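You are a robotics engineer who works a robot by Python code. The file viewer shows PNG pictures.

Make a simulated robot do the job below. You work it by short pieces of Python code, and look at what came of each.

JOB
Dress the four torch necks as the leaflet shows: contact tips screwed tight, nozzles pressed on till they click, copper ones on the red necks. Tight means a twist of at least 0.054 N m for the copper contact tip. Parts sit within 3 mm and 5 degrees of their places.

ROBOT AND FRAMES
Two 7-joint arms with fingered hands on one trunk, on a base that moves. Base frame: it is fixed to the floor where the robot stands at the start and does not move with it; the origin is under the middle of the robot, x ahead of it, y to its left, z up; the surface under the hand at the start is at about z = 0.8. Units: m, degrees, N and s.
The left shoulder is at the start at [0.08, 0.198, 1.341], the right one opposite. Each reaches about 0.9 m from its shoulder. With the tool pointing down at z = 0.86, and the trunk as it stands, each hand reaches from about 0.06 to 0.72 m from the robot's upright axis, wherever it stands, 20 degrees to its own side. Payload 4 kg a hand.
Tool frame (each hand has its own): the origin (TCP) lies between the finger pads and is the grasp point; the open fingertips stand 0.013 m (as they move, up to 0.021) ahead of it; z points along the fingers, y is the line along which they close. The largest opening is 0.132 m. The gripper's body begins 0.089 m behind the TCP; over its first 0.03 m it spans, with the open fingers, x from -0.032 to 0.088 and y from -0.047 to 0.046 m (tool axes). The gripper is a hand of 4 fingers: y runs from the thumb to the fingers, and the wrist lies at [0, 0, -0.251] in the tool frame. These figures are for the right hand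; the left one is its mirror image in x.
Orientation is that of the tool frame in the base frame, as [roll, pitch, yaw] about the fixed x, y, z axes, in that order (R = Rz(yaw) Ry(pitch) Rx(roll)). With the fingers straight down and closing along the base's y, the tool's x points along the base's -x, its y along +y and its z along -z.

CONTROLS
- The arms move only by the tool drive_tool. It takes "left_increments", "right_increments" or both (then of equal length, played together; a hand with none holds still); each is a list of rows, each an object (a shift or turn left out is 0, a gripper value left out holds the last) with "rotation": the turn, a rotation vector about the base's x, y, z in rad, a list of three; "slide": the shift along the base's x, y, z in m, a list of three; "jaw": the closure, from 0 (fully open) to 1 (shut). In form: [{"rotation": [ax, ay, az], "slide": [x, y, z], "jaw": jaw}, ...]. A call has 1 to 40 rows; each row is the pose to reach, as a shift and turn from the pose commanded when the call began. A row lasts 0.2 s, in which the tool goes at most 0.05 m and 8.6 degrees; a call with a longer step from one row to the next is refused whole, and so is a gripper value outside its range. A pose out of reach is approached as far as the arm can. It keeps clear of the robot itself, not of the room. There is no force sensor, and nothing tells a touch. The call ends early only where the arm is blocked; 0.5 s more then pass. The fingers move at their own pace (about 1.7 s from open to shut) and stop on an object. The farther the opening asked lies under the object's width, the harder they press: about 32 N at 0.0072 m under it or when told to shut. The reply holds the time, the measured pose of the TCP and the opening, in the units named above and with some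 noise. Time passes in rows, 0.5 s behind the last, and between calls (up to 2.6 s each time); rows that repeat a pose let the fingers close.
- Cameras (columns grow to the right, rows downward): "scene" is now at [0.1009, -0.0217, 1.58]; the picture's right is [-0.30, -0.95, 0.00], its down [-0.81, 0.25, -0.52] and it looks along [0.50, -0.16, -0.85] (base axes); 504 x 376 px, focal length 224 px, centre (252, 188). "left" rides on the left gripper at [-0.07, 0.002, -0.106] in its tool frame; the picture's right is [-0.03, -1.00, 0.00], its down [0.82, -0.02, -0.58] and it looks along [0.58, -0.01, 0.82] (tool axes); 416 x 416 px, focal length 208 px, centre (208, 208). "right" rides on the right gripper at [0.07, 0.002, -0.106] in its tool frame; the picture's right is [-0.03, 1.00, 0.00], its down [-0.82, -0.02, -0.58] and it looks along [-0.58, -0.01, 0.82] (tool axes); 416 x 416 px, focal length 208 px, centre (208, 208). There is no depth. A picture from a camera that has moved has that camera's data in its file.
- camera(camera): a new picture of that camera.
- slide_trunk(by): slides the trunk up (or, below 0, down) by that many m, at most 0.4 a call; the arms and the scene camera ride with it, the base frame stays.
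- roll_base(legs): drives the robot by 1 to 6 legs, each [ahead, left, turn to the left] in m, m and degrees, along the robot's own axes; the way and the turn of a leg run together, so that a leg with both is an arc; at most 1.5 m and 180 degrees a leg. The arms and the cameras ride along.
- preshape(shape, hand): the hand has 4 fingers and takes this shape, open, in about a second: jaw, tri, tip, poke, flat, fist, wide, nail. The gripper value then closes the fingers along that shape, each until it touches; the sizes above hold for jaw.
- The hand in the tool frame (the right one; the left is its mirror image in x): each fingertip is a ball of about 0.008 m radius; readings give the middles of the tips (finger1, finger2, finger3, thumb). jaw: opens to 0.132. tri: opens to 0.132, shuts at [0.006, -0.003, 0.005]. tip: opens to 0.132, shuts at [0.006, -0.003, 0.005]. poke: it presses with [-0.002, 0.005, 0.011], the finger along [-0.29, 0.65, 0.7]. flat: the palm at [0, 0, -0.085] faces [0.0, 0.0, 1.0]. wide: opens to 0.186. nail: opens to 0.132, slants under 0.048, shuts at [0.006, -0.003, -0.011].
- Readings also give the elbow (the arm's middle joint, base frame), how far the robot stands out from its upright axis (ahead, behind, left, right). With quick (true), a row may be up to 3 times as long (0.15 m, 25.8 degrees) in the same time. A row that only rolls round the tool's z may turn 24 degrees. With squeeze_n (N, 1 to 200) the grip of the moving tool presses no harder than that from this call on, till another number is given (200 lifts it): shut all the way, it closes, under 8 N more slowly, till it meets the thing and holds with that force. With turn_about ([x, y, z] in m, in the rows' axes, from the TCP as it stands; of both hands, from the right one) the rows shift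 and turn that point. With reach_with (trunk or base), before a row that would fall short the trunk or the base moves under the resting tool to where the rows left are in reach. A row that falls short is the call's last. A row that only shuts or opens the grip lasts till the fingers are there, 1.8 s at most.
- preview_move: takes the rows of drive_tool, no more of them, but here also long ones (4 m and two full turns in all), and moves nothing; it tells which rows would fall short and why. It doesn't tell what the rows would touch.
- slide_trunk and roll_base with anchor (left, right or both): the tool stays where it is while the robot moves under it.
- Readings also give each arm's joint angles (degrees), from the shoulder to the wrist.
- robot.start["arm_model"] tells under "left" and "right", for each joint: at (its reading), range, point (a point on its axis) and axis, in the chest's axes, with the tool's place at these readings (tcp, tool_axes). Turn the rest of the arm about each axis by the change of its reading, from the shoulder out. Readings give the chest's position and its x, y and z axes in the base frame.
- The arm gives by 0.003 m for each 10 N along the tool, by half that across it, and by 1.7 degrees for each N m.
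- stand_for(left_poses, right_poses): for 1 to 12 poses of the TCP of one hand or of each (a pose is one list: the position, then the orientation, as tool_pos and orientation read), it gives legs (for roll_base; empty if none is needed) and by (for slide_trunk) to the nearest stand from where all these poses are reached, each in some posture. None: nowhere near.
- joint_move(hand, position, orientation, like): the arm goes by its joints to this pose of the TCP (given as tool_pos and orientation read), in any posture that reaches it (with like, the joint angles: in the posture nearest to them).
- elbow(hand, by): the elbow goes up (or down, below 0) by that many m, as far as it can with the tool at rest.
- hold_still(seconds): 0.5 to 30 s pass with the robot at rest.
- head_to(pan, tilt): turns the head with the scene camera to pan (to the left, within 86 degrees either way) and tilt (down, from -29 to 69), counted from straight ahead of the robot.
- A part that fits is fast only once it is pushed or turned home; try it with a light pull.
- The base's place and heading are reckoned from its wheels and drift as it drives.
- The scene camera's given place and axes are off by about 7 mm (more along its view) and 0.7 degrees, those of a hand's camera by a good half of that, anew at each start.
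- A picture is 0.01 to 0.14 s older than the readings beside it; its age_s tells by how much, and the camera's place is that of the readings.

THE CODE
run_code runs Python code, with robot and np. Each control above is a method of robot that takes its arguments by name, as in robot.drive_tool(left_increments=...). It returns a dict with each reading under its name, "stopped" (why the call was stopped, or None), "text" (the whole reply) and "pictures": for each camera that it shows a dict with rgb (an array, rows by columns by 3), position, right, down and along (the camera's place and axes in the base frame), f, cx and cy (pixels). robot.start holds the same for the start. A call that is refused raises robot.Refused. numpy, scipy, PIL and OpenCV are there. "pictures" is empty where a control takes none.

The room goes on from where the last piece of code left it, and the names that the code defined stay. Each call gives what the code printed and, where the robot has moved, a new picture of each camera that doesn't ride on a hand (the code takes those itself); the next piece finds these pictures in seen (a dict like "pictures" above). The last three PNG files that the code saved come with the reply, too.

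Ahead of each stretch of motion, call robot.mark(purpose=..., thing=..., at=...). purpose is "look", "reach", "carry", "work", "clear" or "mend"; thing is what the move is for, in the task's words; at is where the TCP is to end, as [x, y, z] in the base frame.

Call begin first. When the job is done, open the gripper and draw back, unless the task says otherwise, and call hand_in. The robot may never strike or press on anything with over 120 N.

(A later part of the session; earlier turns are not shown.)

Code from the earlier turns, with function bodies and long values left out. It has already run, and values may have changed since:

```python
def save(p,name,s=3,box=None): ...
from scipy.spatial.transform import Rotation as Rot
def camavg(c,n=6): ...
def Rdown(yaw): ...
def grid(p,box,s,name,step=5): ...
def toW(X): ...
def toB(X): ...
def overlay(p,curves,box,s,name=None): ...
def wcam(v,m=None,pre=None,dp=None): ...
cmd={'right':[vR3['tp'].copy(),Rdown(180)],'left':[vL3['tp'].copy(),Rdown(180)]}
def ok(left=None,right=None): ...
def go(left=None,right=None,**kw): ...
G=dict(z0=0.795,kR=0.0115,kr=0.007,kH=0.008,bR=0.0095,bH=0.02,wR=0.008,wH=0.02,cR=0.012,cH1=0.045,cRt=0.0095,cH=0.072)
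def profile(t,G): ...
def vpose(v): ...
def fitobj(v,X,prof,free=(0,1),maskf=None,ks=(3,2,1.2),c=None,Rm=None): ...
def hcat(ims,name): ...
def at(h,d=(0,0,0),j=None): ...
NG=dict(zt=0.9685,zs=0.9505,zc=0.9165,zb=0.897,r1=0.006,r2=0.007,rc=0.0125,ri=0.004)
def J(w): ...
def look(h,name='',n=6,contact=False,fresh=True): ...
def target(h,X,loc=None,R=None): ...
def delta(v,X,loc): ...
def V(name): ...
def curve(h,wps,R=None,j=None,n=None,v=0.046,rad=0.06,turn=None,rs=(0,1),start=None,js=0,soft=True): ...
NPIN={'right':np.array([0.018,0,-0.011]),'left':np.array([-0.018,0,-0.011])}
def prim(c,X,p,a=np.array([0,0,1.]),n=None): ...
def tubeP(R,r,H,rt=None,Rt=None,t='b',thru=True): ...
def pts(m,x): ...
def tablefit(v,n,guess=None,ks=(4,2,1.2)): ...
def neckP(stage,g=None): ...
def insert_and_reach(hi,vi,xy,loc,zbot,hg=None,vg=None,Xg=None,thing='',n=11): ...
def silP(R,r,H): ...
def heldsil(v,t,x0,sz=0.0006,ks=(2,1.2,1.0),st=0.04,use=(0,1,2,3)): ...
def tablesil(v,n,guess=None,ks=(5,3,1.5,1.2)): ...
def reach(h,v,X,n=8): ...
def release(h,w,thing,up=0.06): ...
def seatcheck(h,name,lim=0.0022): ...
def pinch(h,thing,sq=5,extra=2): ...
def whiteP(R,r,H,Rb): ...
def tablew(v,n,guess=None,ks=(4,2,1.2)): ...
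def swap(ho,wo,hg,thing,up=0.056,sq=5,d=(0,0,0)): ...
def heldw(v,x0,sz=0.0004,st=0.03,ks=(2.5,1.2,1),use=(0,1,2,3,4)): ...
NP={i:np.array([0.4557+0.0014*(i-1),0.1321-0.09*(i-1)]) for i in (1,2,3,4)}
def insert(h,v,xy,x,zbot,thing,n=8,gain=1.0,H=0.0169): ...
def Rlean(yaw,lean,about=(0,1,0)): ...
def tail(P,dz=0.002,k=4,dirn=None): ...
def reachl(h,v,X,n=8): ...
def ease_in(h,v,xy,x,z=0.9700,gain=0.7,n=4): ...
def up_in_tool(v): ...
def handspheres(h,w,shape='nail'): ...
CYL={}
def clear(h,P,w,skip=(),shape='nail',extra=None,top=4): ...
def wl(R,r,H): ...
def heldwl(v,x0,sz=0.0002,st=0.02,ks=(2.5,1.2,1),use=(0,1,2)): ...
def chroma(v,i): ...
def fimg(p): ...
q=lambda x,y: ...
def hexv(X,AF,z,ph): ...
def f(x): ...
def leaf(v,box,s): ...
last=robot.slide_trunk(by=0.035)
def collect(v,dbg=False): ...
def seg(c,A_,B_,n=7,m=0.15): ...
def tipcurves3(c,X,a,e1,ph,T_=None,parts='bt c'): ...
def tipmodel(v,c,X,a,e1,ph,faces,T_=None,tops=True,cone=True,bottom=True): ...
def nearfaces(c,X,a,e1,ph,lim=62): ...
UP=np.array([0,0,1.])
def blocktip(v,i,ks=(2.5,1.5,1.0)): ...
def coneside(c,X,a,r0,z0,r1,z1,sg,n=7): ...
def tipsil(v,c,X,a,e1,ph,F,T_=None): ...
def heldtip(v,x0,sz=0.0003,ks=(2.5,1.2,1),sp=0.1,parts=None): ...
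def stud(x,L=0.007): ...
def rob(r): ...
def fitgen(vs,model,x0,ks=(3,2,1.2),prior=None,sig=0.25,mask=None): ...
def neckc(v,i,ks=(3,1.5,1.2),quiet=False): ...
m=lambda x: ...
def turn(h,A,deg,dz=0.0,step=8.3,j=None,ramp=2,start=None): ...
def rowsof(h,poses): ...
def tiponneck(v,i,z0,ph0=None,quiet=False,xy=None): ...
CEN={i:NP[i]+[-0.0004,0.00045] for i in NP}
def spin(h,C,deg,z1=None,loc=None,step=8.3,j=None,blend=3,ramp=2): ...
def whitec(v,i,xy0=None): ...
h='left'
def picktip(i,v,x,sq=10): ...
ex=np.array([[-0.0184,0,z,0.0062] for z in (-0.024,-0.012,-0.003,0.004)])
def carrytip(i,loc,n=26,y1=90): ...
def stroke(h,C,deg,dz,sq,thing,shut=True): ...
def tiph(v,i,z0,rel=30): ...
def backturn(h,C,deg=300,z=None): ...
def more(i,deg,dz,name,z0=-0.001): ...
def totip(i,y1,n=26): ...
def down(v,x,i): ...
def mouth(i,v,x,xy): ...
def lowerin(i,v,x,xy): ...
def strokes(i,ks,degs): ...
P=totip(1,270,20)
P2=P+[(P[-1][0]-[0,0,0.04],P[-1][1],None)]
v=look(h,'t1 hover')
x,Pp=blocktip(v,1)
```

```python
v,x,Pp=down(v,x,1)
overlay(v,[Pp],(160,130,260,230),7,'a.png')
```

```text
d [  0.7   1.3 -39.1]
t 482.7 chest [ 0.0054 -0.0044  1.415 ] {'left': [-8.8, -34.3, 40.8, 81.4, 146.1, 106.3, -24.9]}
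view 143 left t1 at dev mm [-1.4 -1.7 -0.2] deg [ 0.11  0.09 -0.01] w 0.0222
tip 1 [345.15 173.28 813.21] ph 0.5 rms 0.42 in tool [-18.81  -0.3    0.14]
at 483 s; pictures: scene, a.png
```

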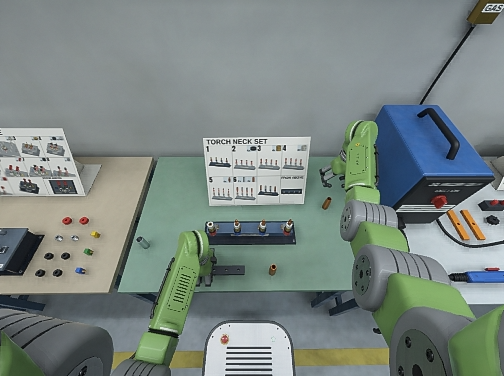

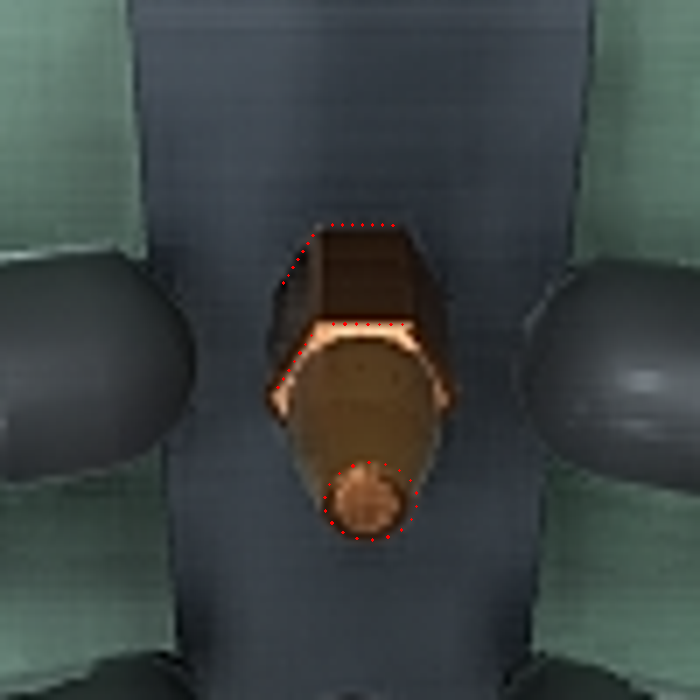

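```python
v,x,Pp=picktip(1,v,x)
tp,tRm=vpose(v);loc=tRm.T@(x[:3]-tp);assert abs(loc[0]+0.0186)<0.0015 and abs(loc[1])<0.0015
P=carrytip(1,np.array([-0.0186,-0.0002,0.0]),n=29,y1=100)
P=[(p+np.array([0,0.0015,0])*min(1,k/20),R,j) for k,(p,R,j) in enumerate(P)]
assert clear(h,P,0.011,extra=ex,skip=('t1','block','table','stack1'))>0.012
robot.mark(purpose="carry",thing="contact tip for neck 1",at=toB(P[-1][0]).tolist())
go(left=P);CYL.pop('t1')
v=look(h,'n1 hover t');x,Pp=heldtip(v,[-0.0186,-0.0002,loc[2],0,0,np.radians(30)]);xy,Pn=neckc(v,1)
print('d',(delta(v,np.r_[xy,NG['zt']],stud(x))*1000).round(2))
overlay(v,[Pp,Pn],(160,90,260,230),6,'a.png')
```

```text
shift [0.16 0.17 0.  ]
t 484.4 chest [ 0.0054 -0.0043  1.415 ] {'left': [-8.8, -34.4, 40.8, 81.4, 146.2, 106.3, -24.9]}
gap 0.0228 [[-0.0185, 0.0105, -0.0116], [0.0177, 0.0053, -0.012], [0.0186, -0.0076, -0.0121], [-0.0186, -0.0123, -0.0108]]
view 144 left t1 grip dev mm [-1.6 -1.8 -0.2] deg [ 0.05  0.09 -0.02] w 0.0033
tip 1 [344.78 172.69 813.18] ph -1.2 rms 0.47 in tool [-18.92  -0.6    0.07]
max step 7.943143812709046
clear left [('col1', np.float64(27.1), 4), ('sn2', np.float64(31.2), 0), ('pipe1', np.float64(41.6), 4), ('plate', np.float64(61.2), 0)]
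t 490.4 chest [ 0.0055 -0.0024  1.4155] {'left': [-6.6, -10.2, 40.2, 88.3, 104.7, 165.1, 121.5]}
view 145 left n1 hover t dev mm [ 0.4 -0.2  0.4] deg [-0.12  0.34  0.16] w 0.0033
tip in tool [-18.95  -0.55   0.22] tilt [0.  1.1] hex 33.0 rms 0.32
neck 1 vs map [0.44 1.83] rms 0.09 in tool [-18.2    0.11  13.21]
d [ 0.63  0.89 -5.99]
at 490 s; pictures: scene, a.png
```

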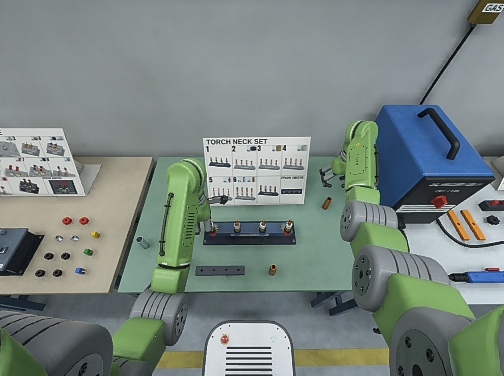

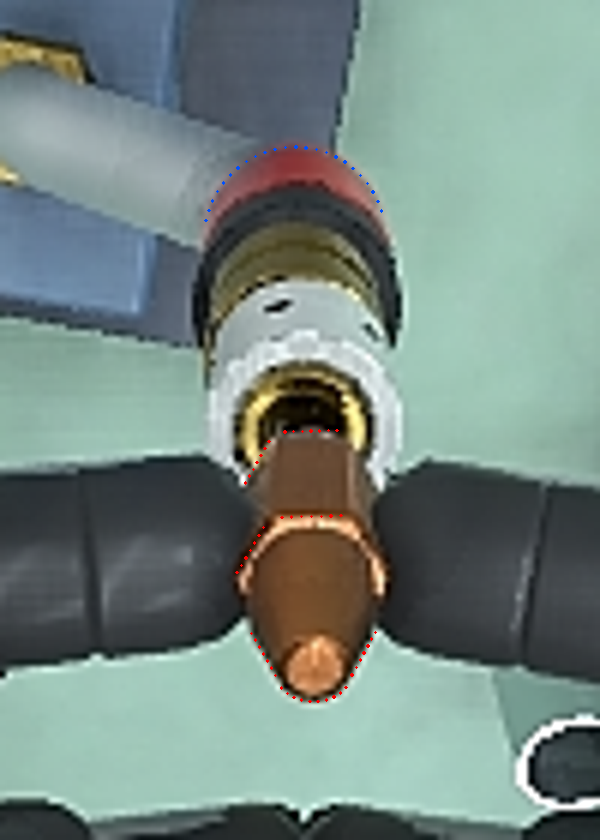

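```python
v,x,xy=mouth(1,v,x,xy)
```

```text
t 491.5 chest [ 0.0056 -0.0024  1.4155] {'left': [-6.6, -9.2, 37.7, 89.4, 105.9, 163.9, 122.5]}
view 146 left n1 t mouth dev mm [ 0.9 -0.7  0.6] deg [-0.21  0.3   0.08] w 0.0032
tip in tool [-18.58  -0.53   0.53] tilt [-0.5  0.5] hex 30.4 rms 0.42
neck 1 vs map [0.46 1.74] rms 0.12 in tool [-18.59  -0.74   8.55]
d [-0.14 -0.1  -1.02]
at 491 s; pictures: scene, a.png
```

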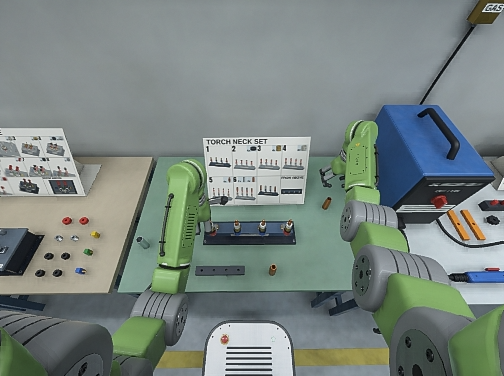

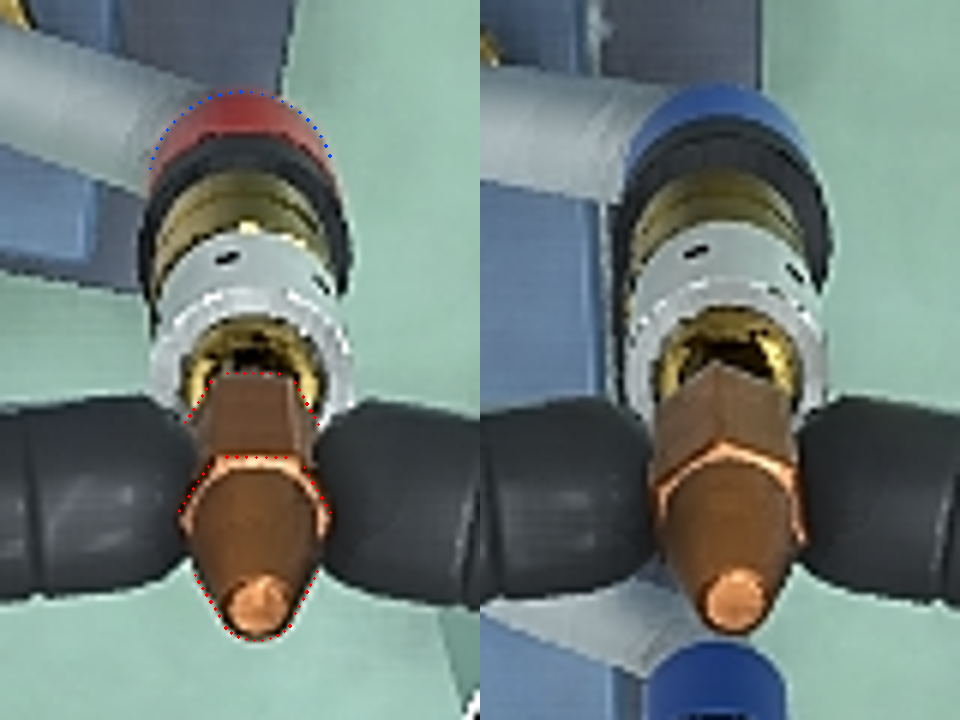

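```python
v,x,xy=lowerin(1,v,x,xy)
```

```text
[-0.0001 -0.0001 -0.0046]
t 492.6 chest [ 0.0057 -0.0023  1.4155] {'left': [-6.5, -8.4, 35.6, 90.5, 107.1, 162.7, 123.6]}
view 147 left n1 t in dev mm [ 0.1 -0.8  1.9] deg [-0.25  0.29  0.05] w 0.003
tip in tool [-19.08  -0.4    0.64] tilt [ 1.2 -0.2] hex 28.6 rms 0.3
neck 1 vs map [0.15 1.28] rms 0.1 in tool [-18.63  -0.5    5.5 ]
d [-0.22  0.56  2.14] [0.4542 0.1538 0.9703] centre off [0.861  1.2899]
n1 t in hex bottom over neck top mm 4.3 hex angle 9.3 yaw 100.0 rel 29.3 rms 0.3
at 493 s; pictures: scene, a.png
```

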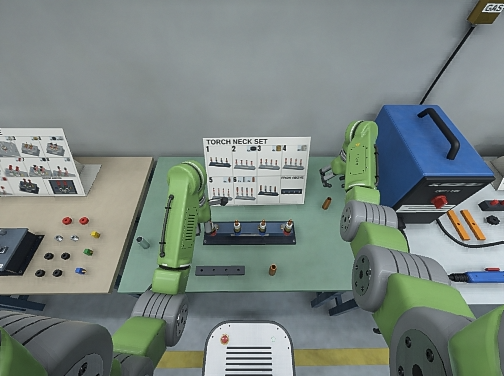

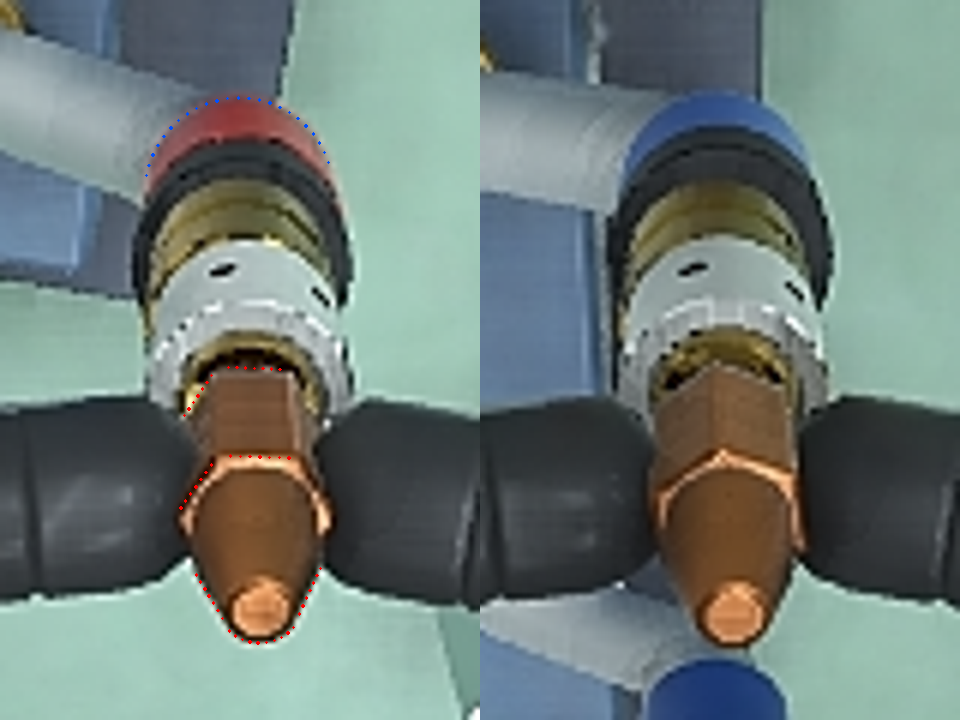

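```python
CEN[1]=CEN[1]+[0.0005,0.0006]
stroke(h,CEN[1],310,0.0015,20,'contact tip on neck 1: screw in',shut=False)
v=look(h,'t1_s1',contact=True);x,P=tiph(v,1,0.0026);print(last['left_fingertips'],cmd[h][0])
hcat([grid(V(n),(180,135,240,220),8,None) for n in ('n1 t in','t1_s1','t2_s1')],'a.png')
```

```text
t 500.9 chest [ 0.0054 -0.0022  1.4155] {'left': [-8.3, -36.2, 85.5, 52.4, 134.9, 127.0, -156.9]}
view 148 left t1_s1 dev mm [0.1 0.4 1.8] deg [-0.13  0.   -0.18] w 0.0023
t1_s1 hex bottom over neck top mm 3.12 hex angle 0.5 yaw 150.0 rel -29.5 rms 0.32
[[-0.0186, 0.0111, -0.0112], [0.0182, 0.0044, -0.0129], [0.0183, -0.0069, -0.0122], [-0.018, -0.011, -0.0122]] [0.4405 0.144  0.9688]
at 501 s; pictures: scene, a.png
```

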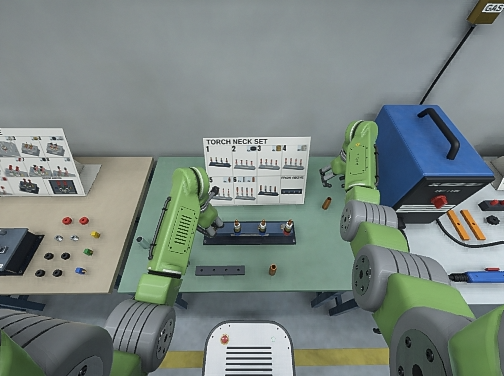

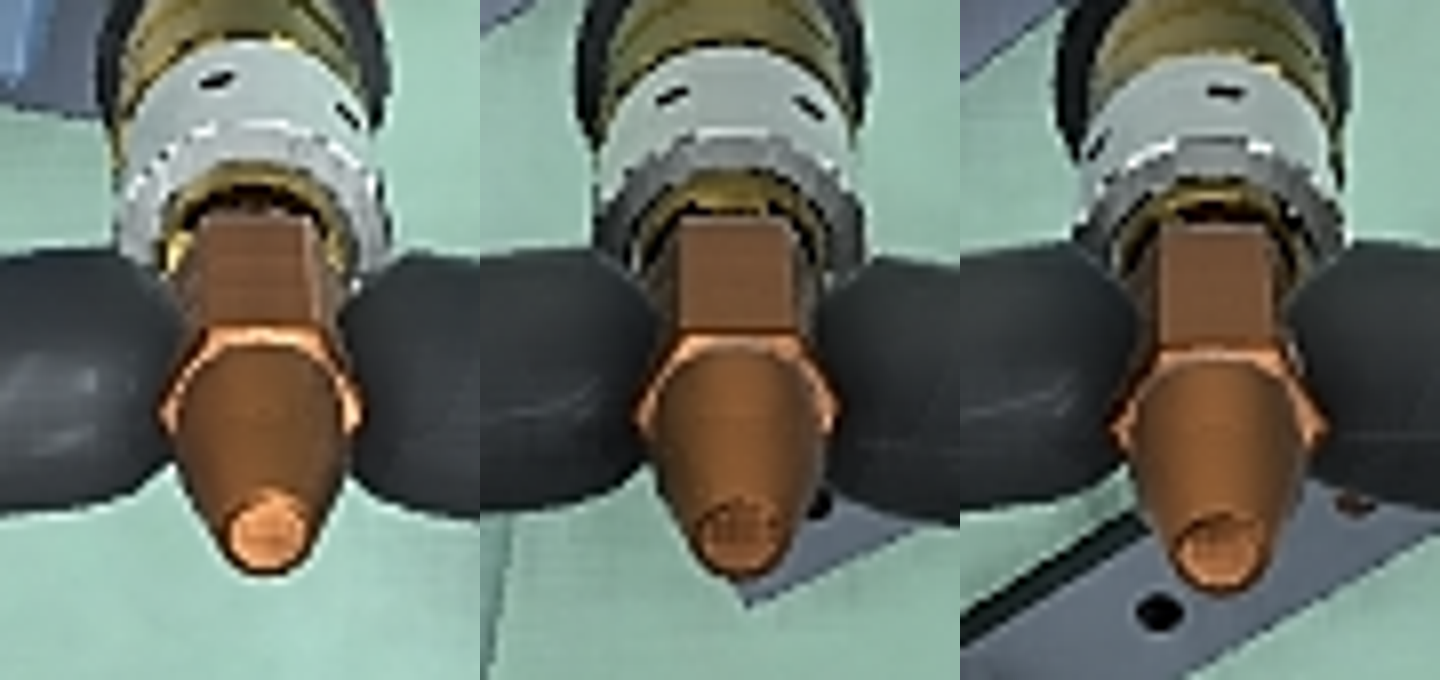

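```python
v=strokes(1,(2,3,4),(300,300,300))
hcat([grid(V(n),(185,135,235,220),8,None) for n in ('t1_s2','t1_s3','t1_s4','t2_s4')],'a.png')
```

```text
t 502.3 chest [ 0.0052 -0.0024  1.4155] {'left': [-8.4, -35.9, 85.3, 52.3, 135.0, 126.9, -156.6]}
t 507.0 chest [ 0.0055 -0.0024  1.4155] {'left': [-6.7, -5.0, 29.4, 93.9, 105.2, 164.3, 112.0]}
t 508.5 chest [ 0.0059 -0.0024  1.4155] {'left': [-6.7, -5.1, 29.6, 93.7, 105.1, 164.4, 111.9]}
t 516.6 chest [ 0.0058 -0.0026  1.4155] {'left': [-8.3, -34.1, 80.9, 56.4, 133.3, 129.5, -158.4]}
view 149 left t1_s2 dev mm [ 0.2 -1.3 -0.3] deg [-0.15  0.17 -0.04] w 0.0025
t1_s2 hex bottom over neck top mm 1.85 hex angle 57.7 yaw 150.0 rel 27.7 rms 0.53
t 518.0 chest [ 0.0053 -0.0024  1.4155] {'left': [-8.2, -34.1, 80.9, 56.5, 133.4, 129.6, -158.4]}
t 522.5 chest [ 0.0056 -0.0024  1.4155] {'left': [-6.5, -4.2, 27.7, 94.8, 104.6, 165.2, 111.2]}
t 524.0 chest [ 0.006  -0.0023  1.4155] {'left': [-6.5, -4.0, 27.3, 95.0, 104.9, 164.9, 111.3]}
t 532.1 chest [ 0.0058 -0.0041  1.4144] {'left': [-8.4, -33.9, 79.7, 57.7, 132.9, 129.7, -158.9]}
view 150 left t1_s3 dev mm [ 0.5 -1.  -1.2] deg [ 0.02 -0.13 -0.38] w 0.0022
t1_s3 hex bottom over neck top mm 0.5 hex angle 2.2 yaw 150.0 rel -27.8 rms 0.23
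t 533.5 chest [ 0.0052 -0.0037  1.414 ] {'left': [-8.4, -35.5, 83.4, 54.1, 134.6, 127.4, -157.1]}
t 538.1 chest [ 0.0051 -0.0035  1.4138] {'left': [-6.3, -5.2, 29.9, 93.2, 106.7, 163.1, 113.1]}
t 539.6 chest [ 0.007  -0.0034  1.4151] {'left': [-6.4, -5.3, 30.0, 93.2, 106.6, 163.1, 113.1]}
t 547.6 chest [ 0.0054 -0.0034  1.4149] {'left': [-8.3, -34.0, 80.7, 56.2, 133.6, 129.1, -158.2]}
view 151 left t1_s4 dev mm [-0.4  0.2  1.3] deg [-0.08  0.15 -0.16] w 0.0023
t1_s4 hex bottom over neck top mm 0.37 hex angle 58.0 yaw 150.0 rel 28.0 rms 0.28
at 548 s; pictures: scene, a.png
```

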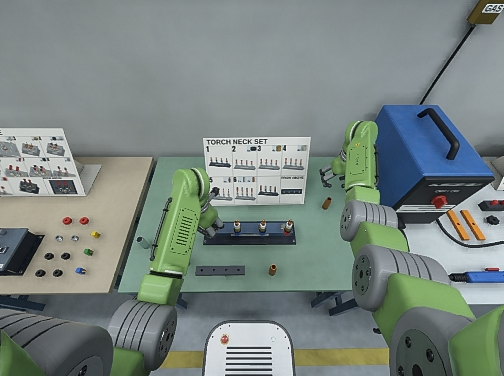

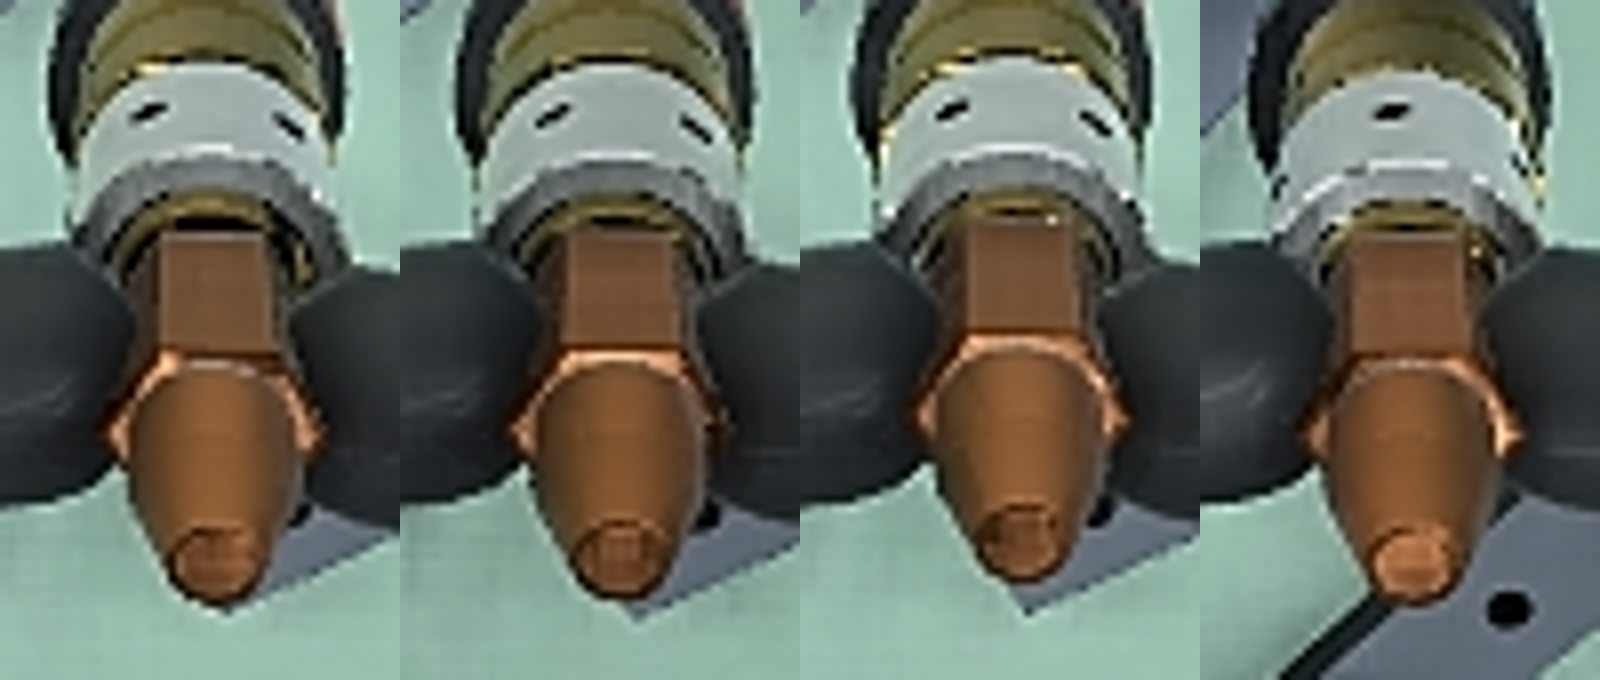

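```python
backturn(h,CEN[1],300,0.9664)
stroke(h,CEN[1],265,0.0005,26,'contact tip on neck 1: screw home and tighten')
v=look(h,'t1_s5',contact=True);x,P=tiph(v,1,-0.001,None)
hcat([grid(V('t1_s4'),(185,135,235,220),8,None),grid(v,(185,135,235,220),8,None),grid(V('t3_s6'),(185,135,235,220),8,None)],'a.png');print(last['left_fingertips'])
```

```text
t 549.1 chest [ 0.0056 -0.0038  1.4149] {'left': [-8.3, -34.0, 80.6, 56.3, 133.7, 129.1, -158.0]}
t 553.8 chest [ 0.0059 -0.0038  1.4149] {'left': [-6.5, -3.4, 26.2, 95.6, 104.6, 165.2, 111.2]}
t 555.3 chest [ 0.0061 -0.0037  1.4149] {'left': [-6.5, -3.4, 26.2, 95.5, 104.7, 165.1, 111.1]}
t 562.4 chest [ 0.005  -0.0036  1.4151] {'left': [-10.1, -30.4, 73.1, 63.3, 130.1, 134.3, -124.4]}
view 152 left t1_s5 dev mm [ 1.2 -0.3  1.1] deg [-0.12  0.17  0.3 ] w 0.0011
t1_s5 hex bottom over neck top mm -0.92 hex angle 9.0 yaw 185.0 rel 4.0 rms 0.31
[[-0.0175, 0.0108, -0.0099], [0.0183, 0.0041, -0.0111], [0.0178, -0.0063, -0.0122], [-0.02, -0.012, -0.0104]]
at 562 s; pictures: scene, a.png
```

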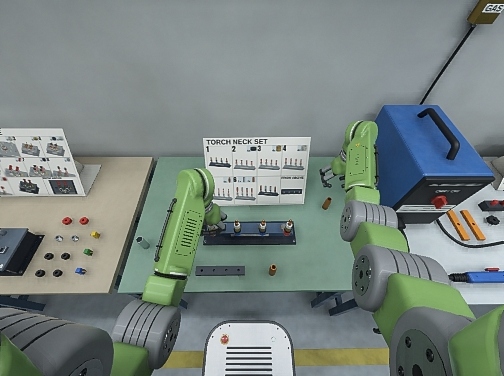

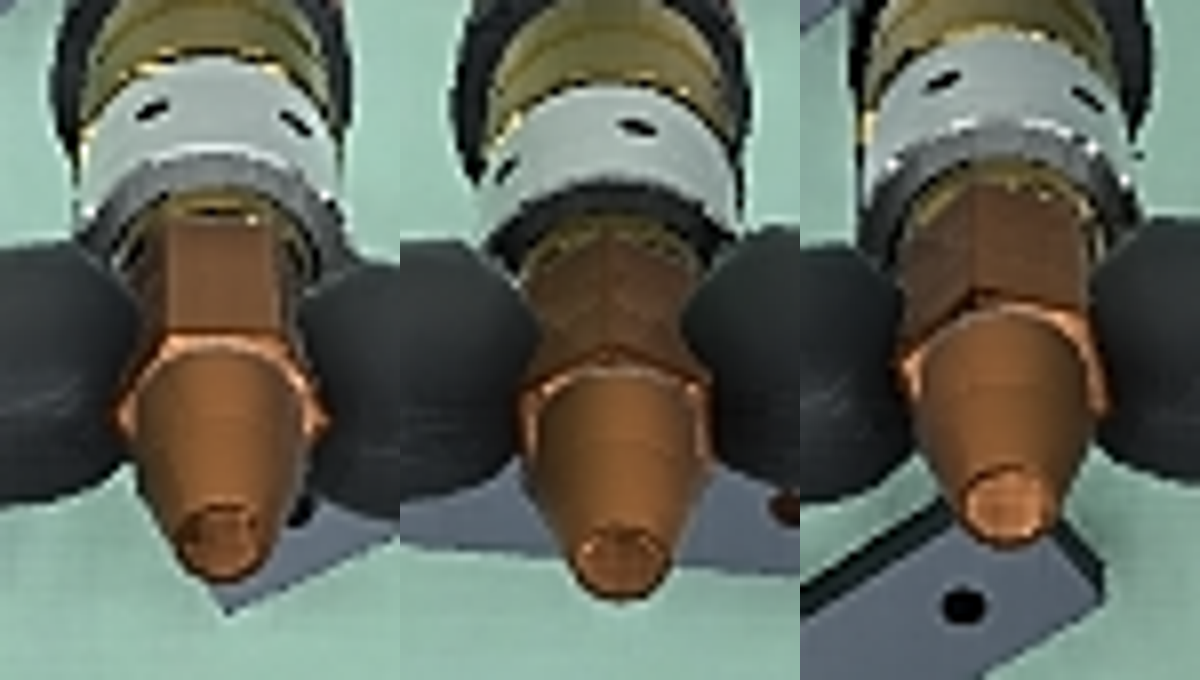

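```python
vr=look('right','cn hover0');save(vr,'a.png',2)
sc=camavg('scene',6);grid(sc,(110,190,350,300),5,'b.png')
print(cmd['right'],last['right_joint angles'],toW(last['right_tool_pos']))
```

```text
view 153 right cn hover0 dev mm [0.6 1.3 0.5] deg [ 0.23 -0.12  0.13] w 0.0352
[array([ 0.6437, -0.3364,  0.953 ]), array([[-1.,  0.,  0.],
       [ 0.,  1.,  0.],
       [ 0.,  0., -1.]])] [13.7, 44.5, 2.8, 49.2, 140.1, 118.8, 36.0] [ 0.6429 -0.3352  0.9541]
at 562 s; pictures: a.png, b.png
```

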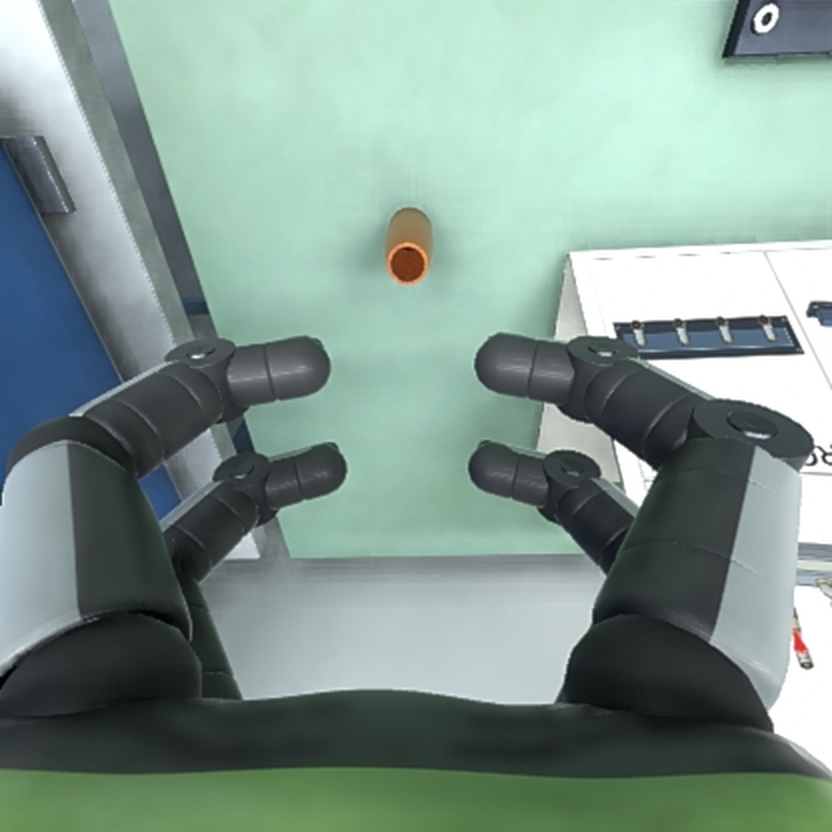

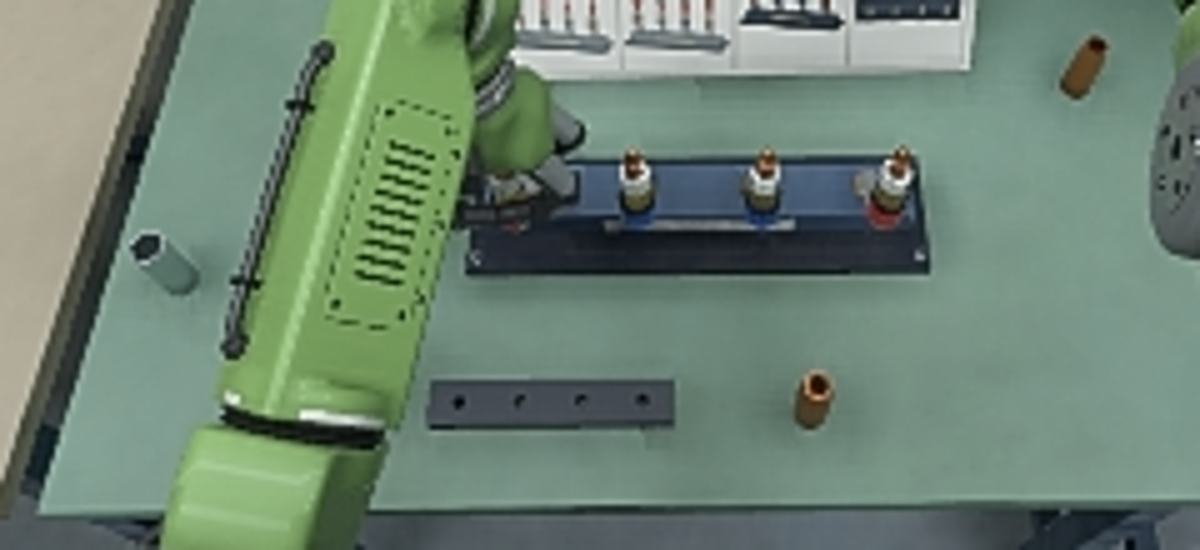

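```python
def nozP(c,X,R,H,r,Rt=None,a=UP):
    Rt=Rt or R
    return [prim(c,X,('arc',R,0,-80,80),a),prim(c,X,('arc',Rt,H,0,350),a),prim(c,X,('arc',r,H,0,350),a)]
ims=[]
for n in ['t1 hover','t1_s5','n1 t in','t1_s4']:
    w=V(n);c=wcam(w);cur=[]
    for k in ('sn1','sn2'):
        X=np.r_[CYL[k][0],0.8012]
        if (X-c['position'])@c['along']>0.02: cur+=nozP(c,X,0.0124,0.07,0.0108)
    ims.append(overlay(w,[np.vstack(cur)],(0,0,416,416),1.9))
hcat(ims[:2],'a.png');hcat(ims[2:],'b.png')
```

```text
at 562 s; pictures: a.png, b.png
```

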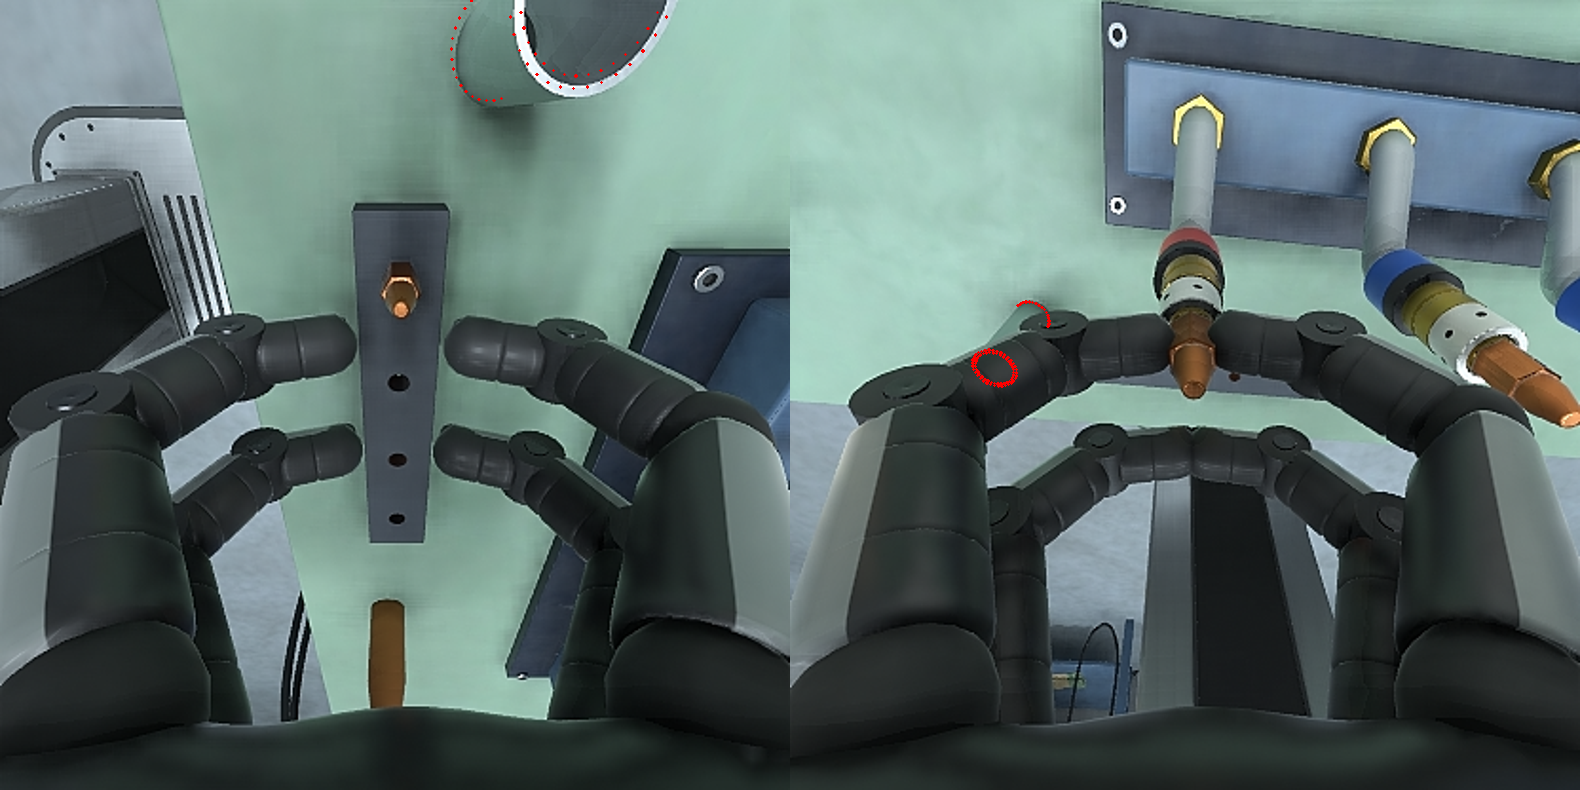

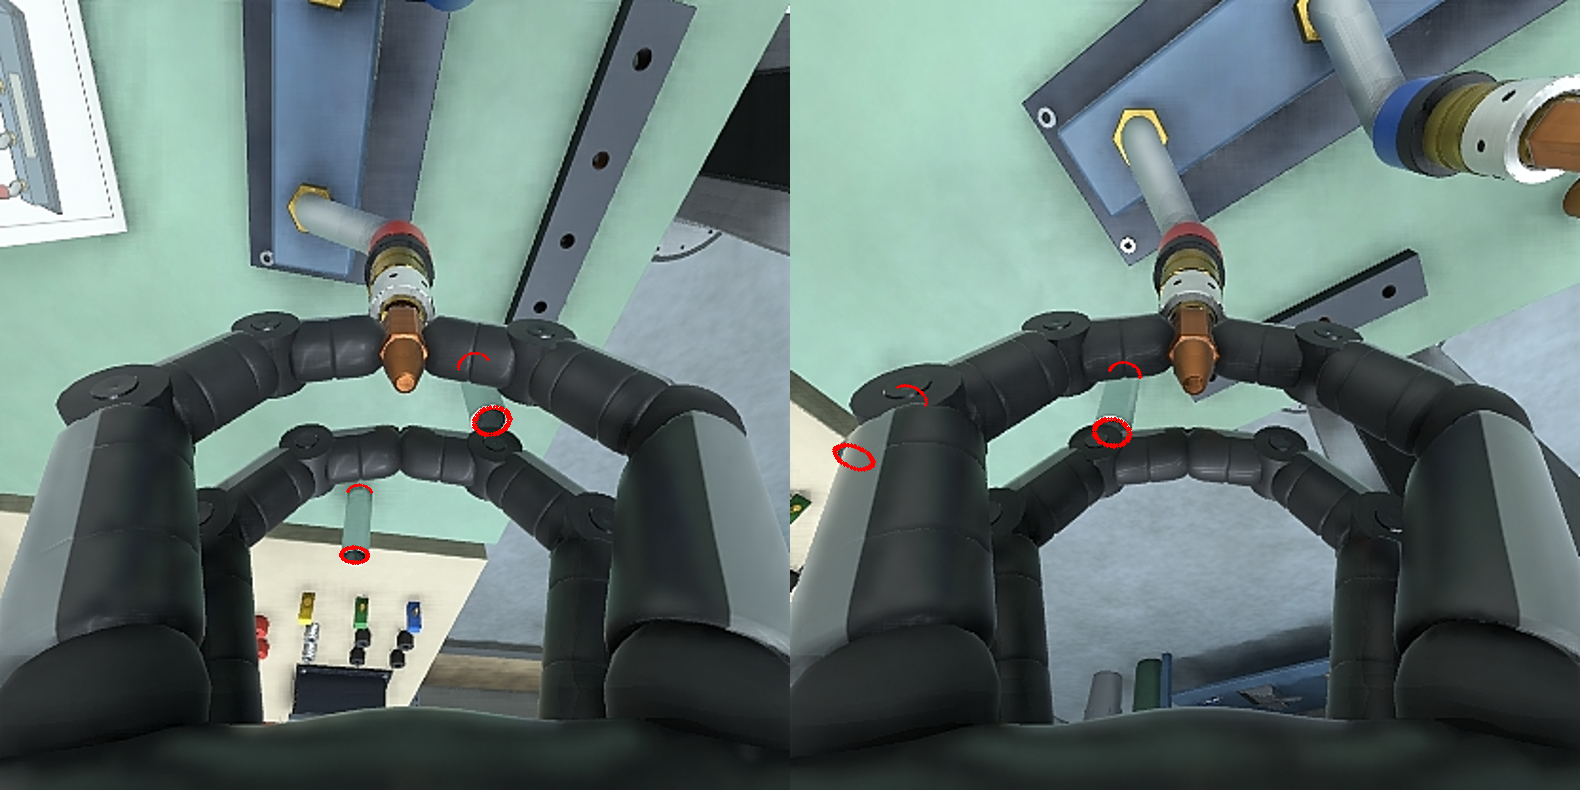

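```python
w=V('t1 hover');c=wcam(w)
def m(x):
    X=np.r_[x[:2],0.8012]
    return [(w,prim(c,X,('arc',x[2],0,-75,75),n=24),0),(w,prim(c,X,('arc',x[2],x[3],0,350),n=48),-1),(w,prim(c,X,('arc',x[4],x[3],0,350),n=48),1)]
x,sd,e,E=fitgen(None,m,[0.372,0.2355,0.0124,0.07,0.011],ks=(5,3,1.5,1.2));print(x,sd,e)
overlay(w,[pts(m,x)],(220,0,380,80),7,'a.png')
def test(hh,p,R):
    t=robot.preview_move(**{hh+'_increments':rowsof(hh,[(q,R_,None) for q,R_ in zip(p,R)])})['text'];return t.split('\n')[0][:260]
for yaw in (270,240,210,180):
    R=Rdown(yaw);a=cmd[h][0]+[0,0,0.05]
    s2=target(h,np.r_[x[:2],0.851],NPIN[h],R)
    for i in (1,2,3):
        n=target(h,np.r_[NP[i],1.055],NPIN[h],R)
        print(yaw,i,test(h,[a,s2+[0,0,0.1],s2,np.r_[s2[:2],1.04],n,n-[0,0,0.08]],[cmd[h][1]]+[R]*5))
```

```text
[0.3719 0.2356 0.0121 0.0696 0.0106] [0.0001 0.0001 0.0001 0.0004 0.0001] 0.26130171321021106
270 1 every row is in reach
270 2 every row is in reach
270 3 every row is in reach
240 1 every row is in reach
240 2 every row is in reach
240 3 every row is in reach
210 1 left hand would fall short: row 4 (row 4: the arm would meet the robot's body; short by 0.018 m and 0.0 degrees; another posture of the arm reaches the last pose; with reach_with the robot looks for a place from which the rows are in reach)
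210 2 left hand would fall short: row 4 (row 4: the arm would meet the robot's body; short by 0.018 m and 0.0 degrees; another posture of the arm reaches the last pose; with reach_with the robot looks for a place from which the rows are in reach)
210 3 left hand would fall short: row 4 (row 4: the arm would meet the robot's body; short by 0.018 m and 0.0 degrees; another posture of the arm reaches the last pose; with reach_with the robot looks for a place from which the rows are in reach)
180 1 left hand would fall short: row 4 (row 4: the arm would meet the robot's body; short by 0.06 m and 0.0 degrees; another posture of the arm reaches the last pose; with reach_with the robot looks for a place from which the rows are in reach)
180 2 left hand would fall short: row 4 (row 4: the arm would meet the robot's body; short by 0.06 m and 0.0 degrees; another posture of the arm reaches the last pose; with reach_with the robot looks for a place from which the rows are in reach)
180 3 left hand would fall short: row 4 (row 4: the arm would meet the robot's body; short by 0.06 m and 0.0 degrees; another posture of the arm reaches the last pose; with reach_with the robot looks for a place from which the rows are in reach)
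at 562 s; pictures: scene, a.png
```

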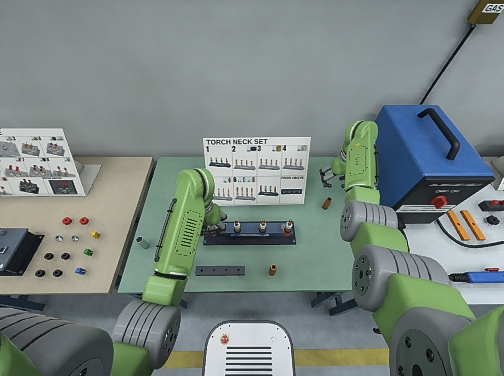

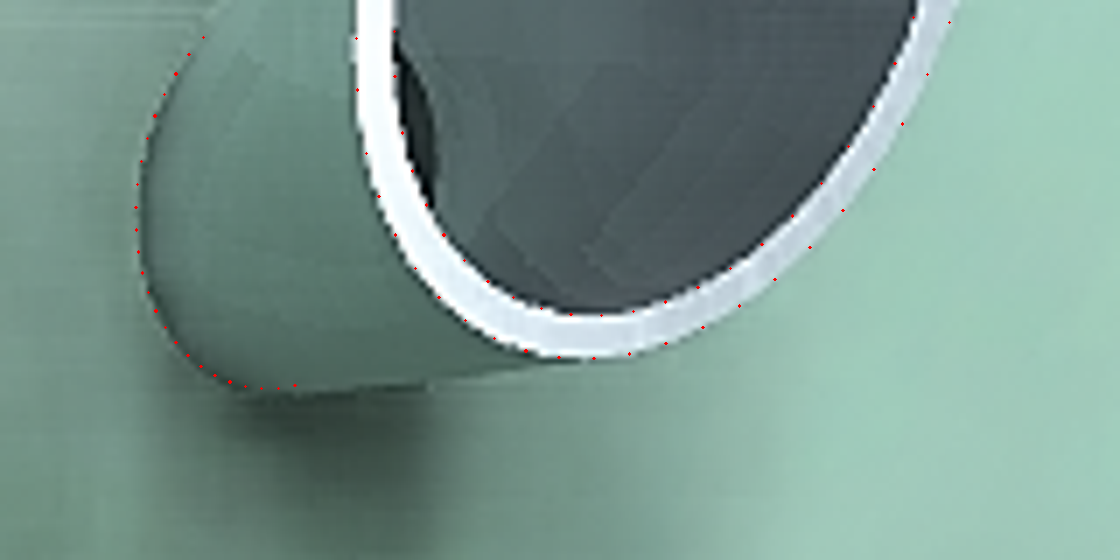

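```python
CYL['sn2']=(x[:2].copy(),0.0125,0.8,0.872);CYL['tip1']=(NP[1],0.0066,0.967,0.9975)
SN={'R':0.01225,'H':0.0698,'r':0.0107}
X,n_,e,Q=fitobj(vr,np.r_[CYL['cn'][0],0.8012],profile('c',G));print(X,n_,e)
hr='right'
for yaw,lean in ((180,8),(180,11),(180,14),(200,12),(220,12)):
    R=Rot.from_rotvec([0,0,np.radians(yaw-180)]).as_matrix()@Rlean(180,lean)
    g=target(hr,np.r_[X[:2],0.8442],NPIN[hr],R);n=target(hr,np.r_[NP[4],1.05],NPIN[hr],R)
    ps=[g+[0,0,0.06],g+[0,0,0.03],g,g+[0,0,0.05],(g+n)/2+[0,0,0.07],n,n-[0,0,0.04],n-[0,0,0.09]]
    print(yaw,lean,test(hr,ps,[R]*8));clear(hr,[(p,R,None) for p in ps],0.026,skip=('cn',),top=5)
```

```text
[ 0.6242 -0.3366  0.8012] 52 0.3223656627312084
180 8 every row is in reach
clear right [('stack4', np.float64(2.0), 7), ('tip4', np.float64(5.9), 7), ('tip3', np.float64(13.6), 7), ('stack3', np.float64(22.8), 7), ('card3', np.float64(22.9), 2)]
180 11 every row is in reach
clear right [('stack4', np.float64(2.0), 7), ('tip4', np.float64(5.9), 7), ('tip3', np.float64(13.9), 7), ('stack3', np.float64(22.8), 7), ('col4', np.float64(23.3), 7)]
180 14 every row is in reach
clear right [('stack4', np.float64(2.0), 7), ('tip4', np.float64(5.9), 7), ('tip3', np.float64(14.3), 7), ('stack3', np.float64(22.8), 7), ('col4', np.float64(23.3), 7)]
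200 12 every row is in reach
clear right [('stack4', np.float64(2.0), 7), ('tip4', np.float64(5.9), 7), ('tip3', np.float64(10.2), 7), ('stack3', np.float64(22.9), 7), ('col4', np.float64(23.3), 7)]
220 12 right hand would fall short: row 3 (row 3: joint 5 at its end (1 is at the shoulder); short by 0.012 m and 0.0 degrees; another posture of the arm reaches the last pose; with reach_with the robot looks for a place from which the rows are in reach)
clear right [('stack4', np.float64(2.0), 7), ('tip4', np.float64(5.9), 7), ('tip3', np.float64(13.8), 7), ('stack3', np.float64(18.4), 7), ('col4', np.float64(23.3), 7)]
at 562 s; pictures: scene
```

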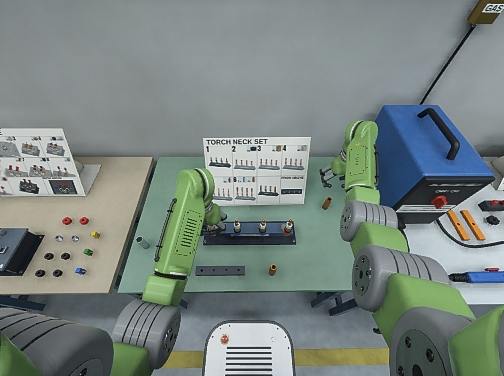

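```python
CYL['cn']=(X[:2].copy(),0.0125,0.8,0.872)
Rl=Rdown(270);Rr=Rlean(180,10)
tl=target(h,np.r_[CYL['sn2'][0],0.893],NPIN[h],Rl);p=cmd[h][0]
PL=curve(h,[p+[0,0,0.05],np.r_[tl[:2]+[0.02,-0.01],0.99],tl],R=Rl,j=J(0.036),js=0.3,rad=[0.02,0.06],n=19,rs=(0.1,0.97),soft=False)
tr=target(hr,np.r_[CYL['cn'][0],0.893],NPIN[hr],Rr)
PR=[at(hr)]*7+curve(hr,[tr],R=Rr,n=12,soft=False)
print(max(np.degrees(Rot.from_matrix(a[1]@b[1].T).magnitude()) for a,b in zip(PL[1:],PL[:-1])))
c1=clear(h,PL[:6],0.022);c2=clear(h,PL,0.036,skip=('tip1','stack1'));c3=clear(hr,PR,0.036)
assert c1>0.002 and c2>0.01 and c3>0.01 and ok(PL,PR)
release(h,0.022,'contact tip on neck 1',0.05)
robot.mark(purpose="reach",thing="steel nozzle and copper nozzle",at=toB(tl-[0,0,0.04]).tolist())
go(PL,PR)
vl=look(h,'sn2 hover');vr=look(hr,'cn hover')
hcat([grid(vl,(130,70,290,250),4.5,None),grid(vr,(130,70,290,250),4.5,None)],'a.png')
```

```text
7.612807457911982
clear left [('tip1', np.float64(2.0), 3), ('stack1', np.float64(4.3), 0), ('tip2', np.float64(23.3), 0), ('stack2', np.float64(37.0), 0)]
clear left [('sn2', np.float64(16.5), 18), ('tip2', np.float64(19.5), 0), ('stack2', np.float64(31.0), 0), ('col1', np.float64(40.2), 15)]
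clear right [('cn', np.float64(16.5), 18), ('card4', np.float64(28.4), 18), ('card5', np.float64(33.5), 15), ('card3', np.float64(34.9), 18)]
t 563.8 chest [ 0.0057 -0.0035  1.4161] {'left': [-10.2, -30.5, 73.0, 63.4, 130.2, 134.2, -124.3]}
t 568.0 chest [ 0.0044 -0.0024  1.4156] {'left': [4.4, -32.9, 45.6, 87.0, 137.2, 123.4, -47.5], 'right': [14.7, 36.5, -0.7, 55.1, 152.8, 97.6, 45.2]}
view 154 left sn2 hover dev mm [ 0.5 -1.4  0.5] deg [-0.13 -0.09 -0.29] w 0.0343
view 155 right cn hover dev mm [-1.   0.3  0.9] deg [0.   0.22 0.23] w 0.0352
at 568 s; pictures: scene, a.png
```

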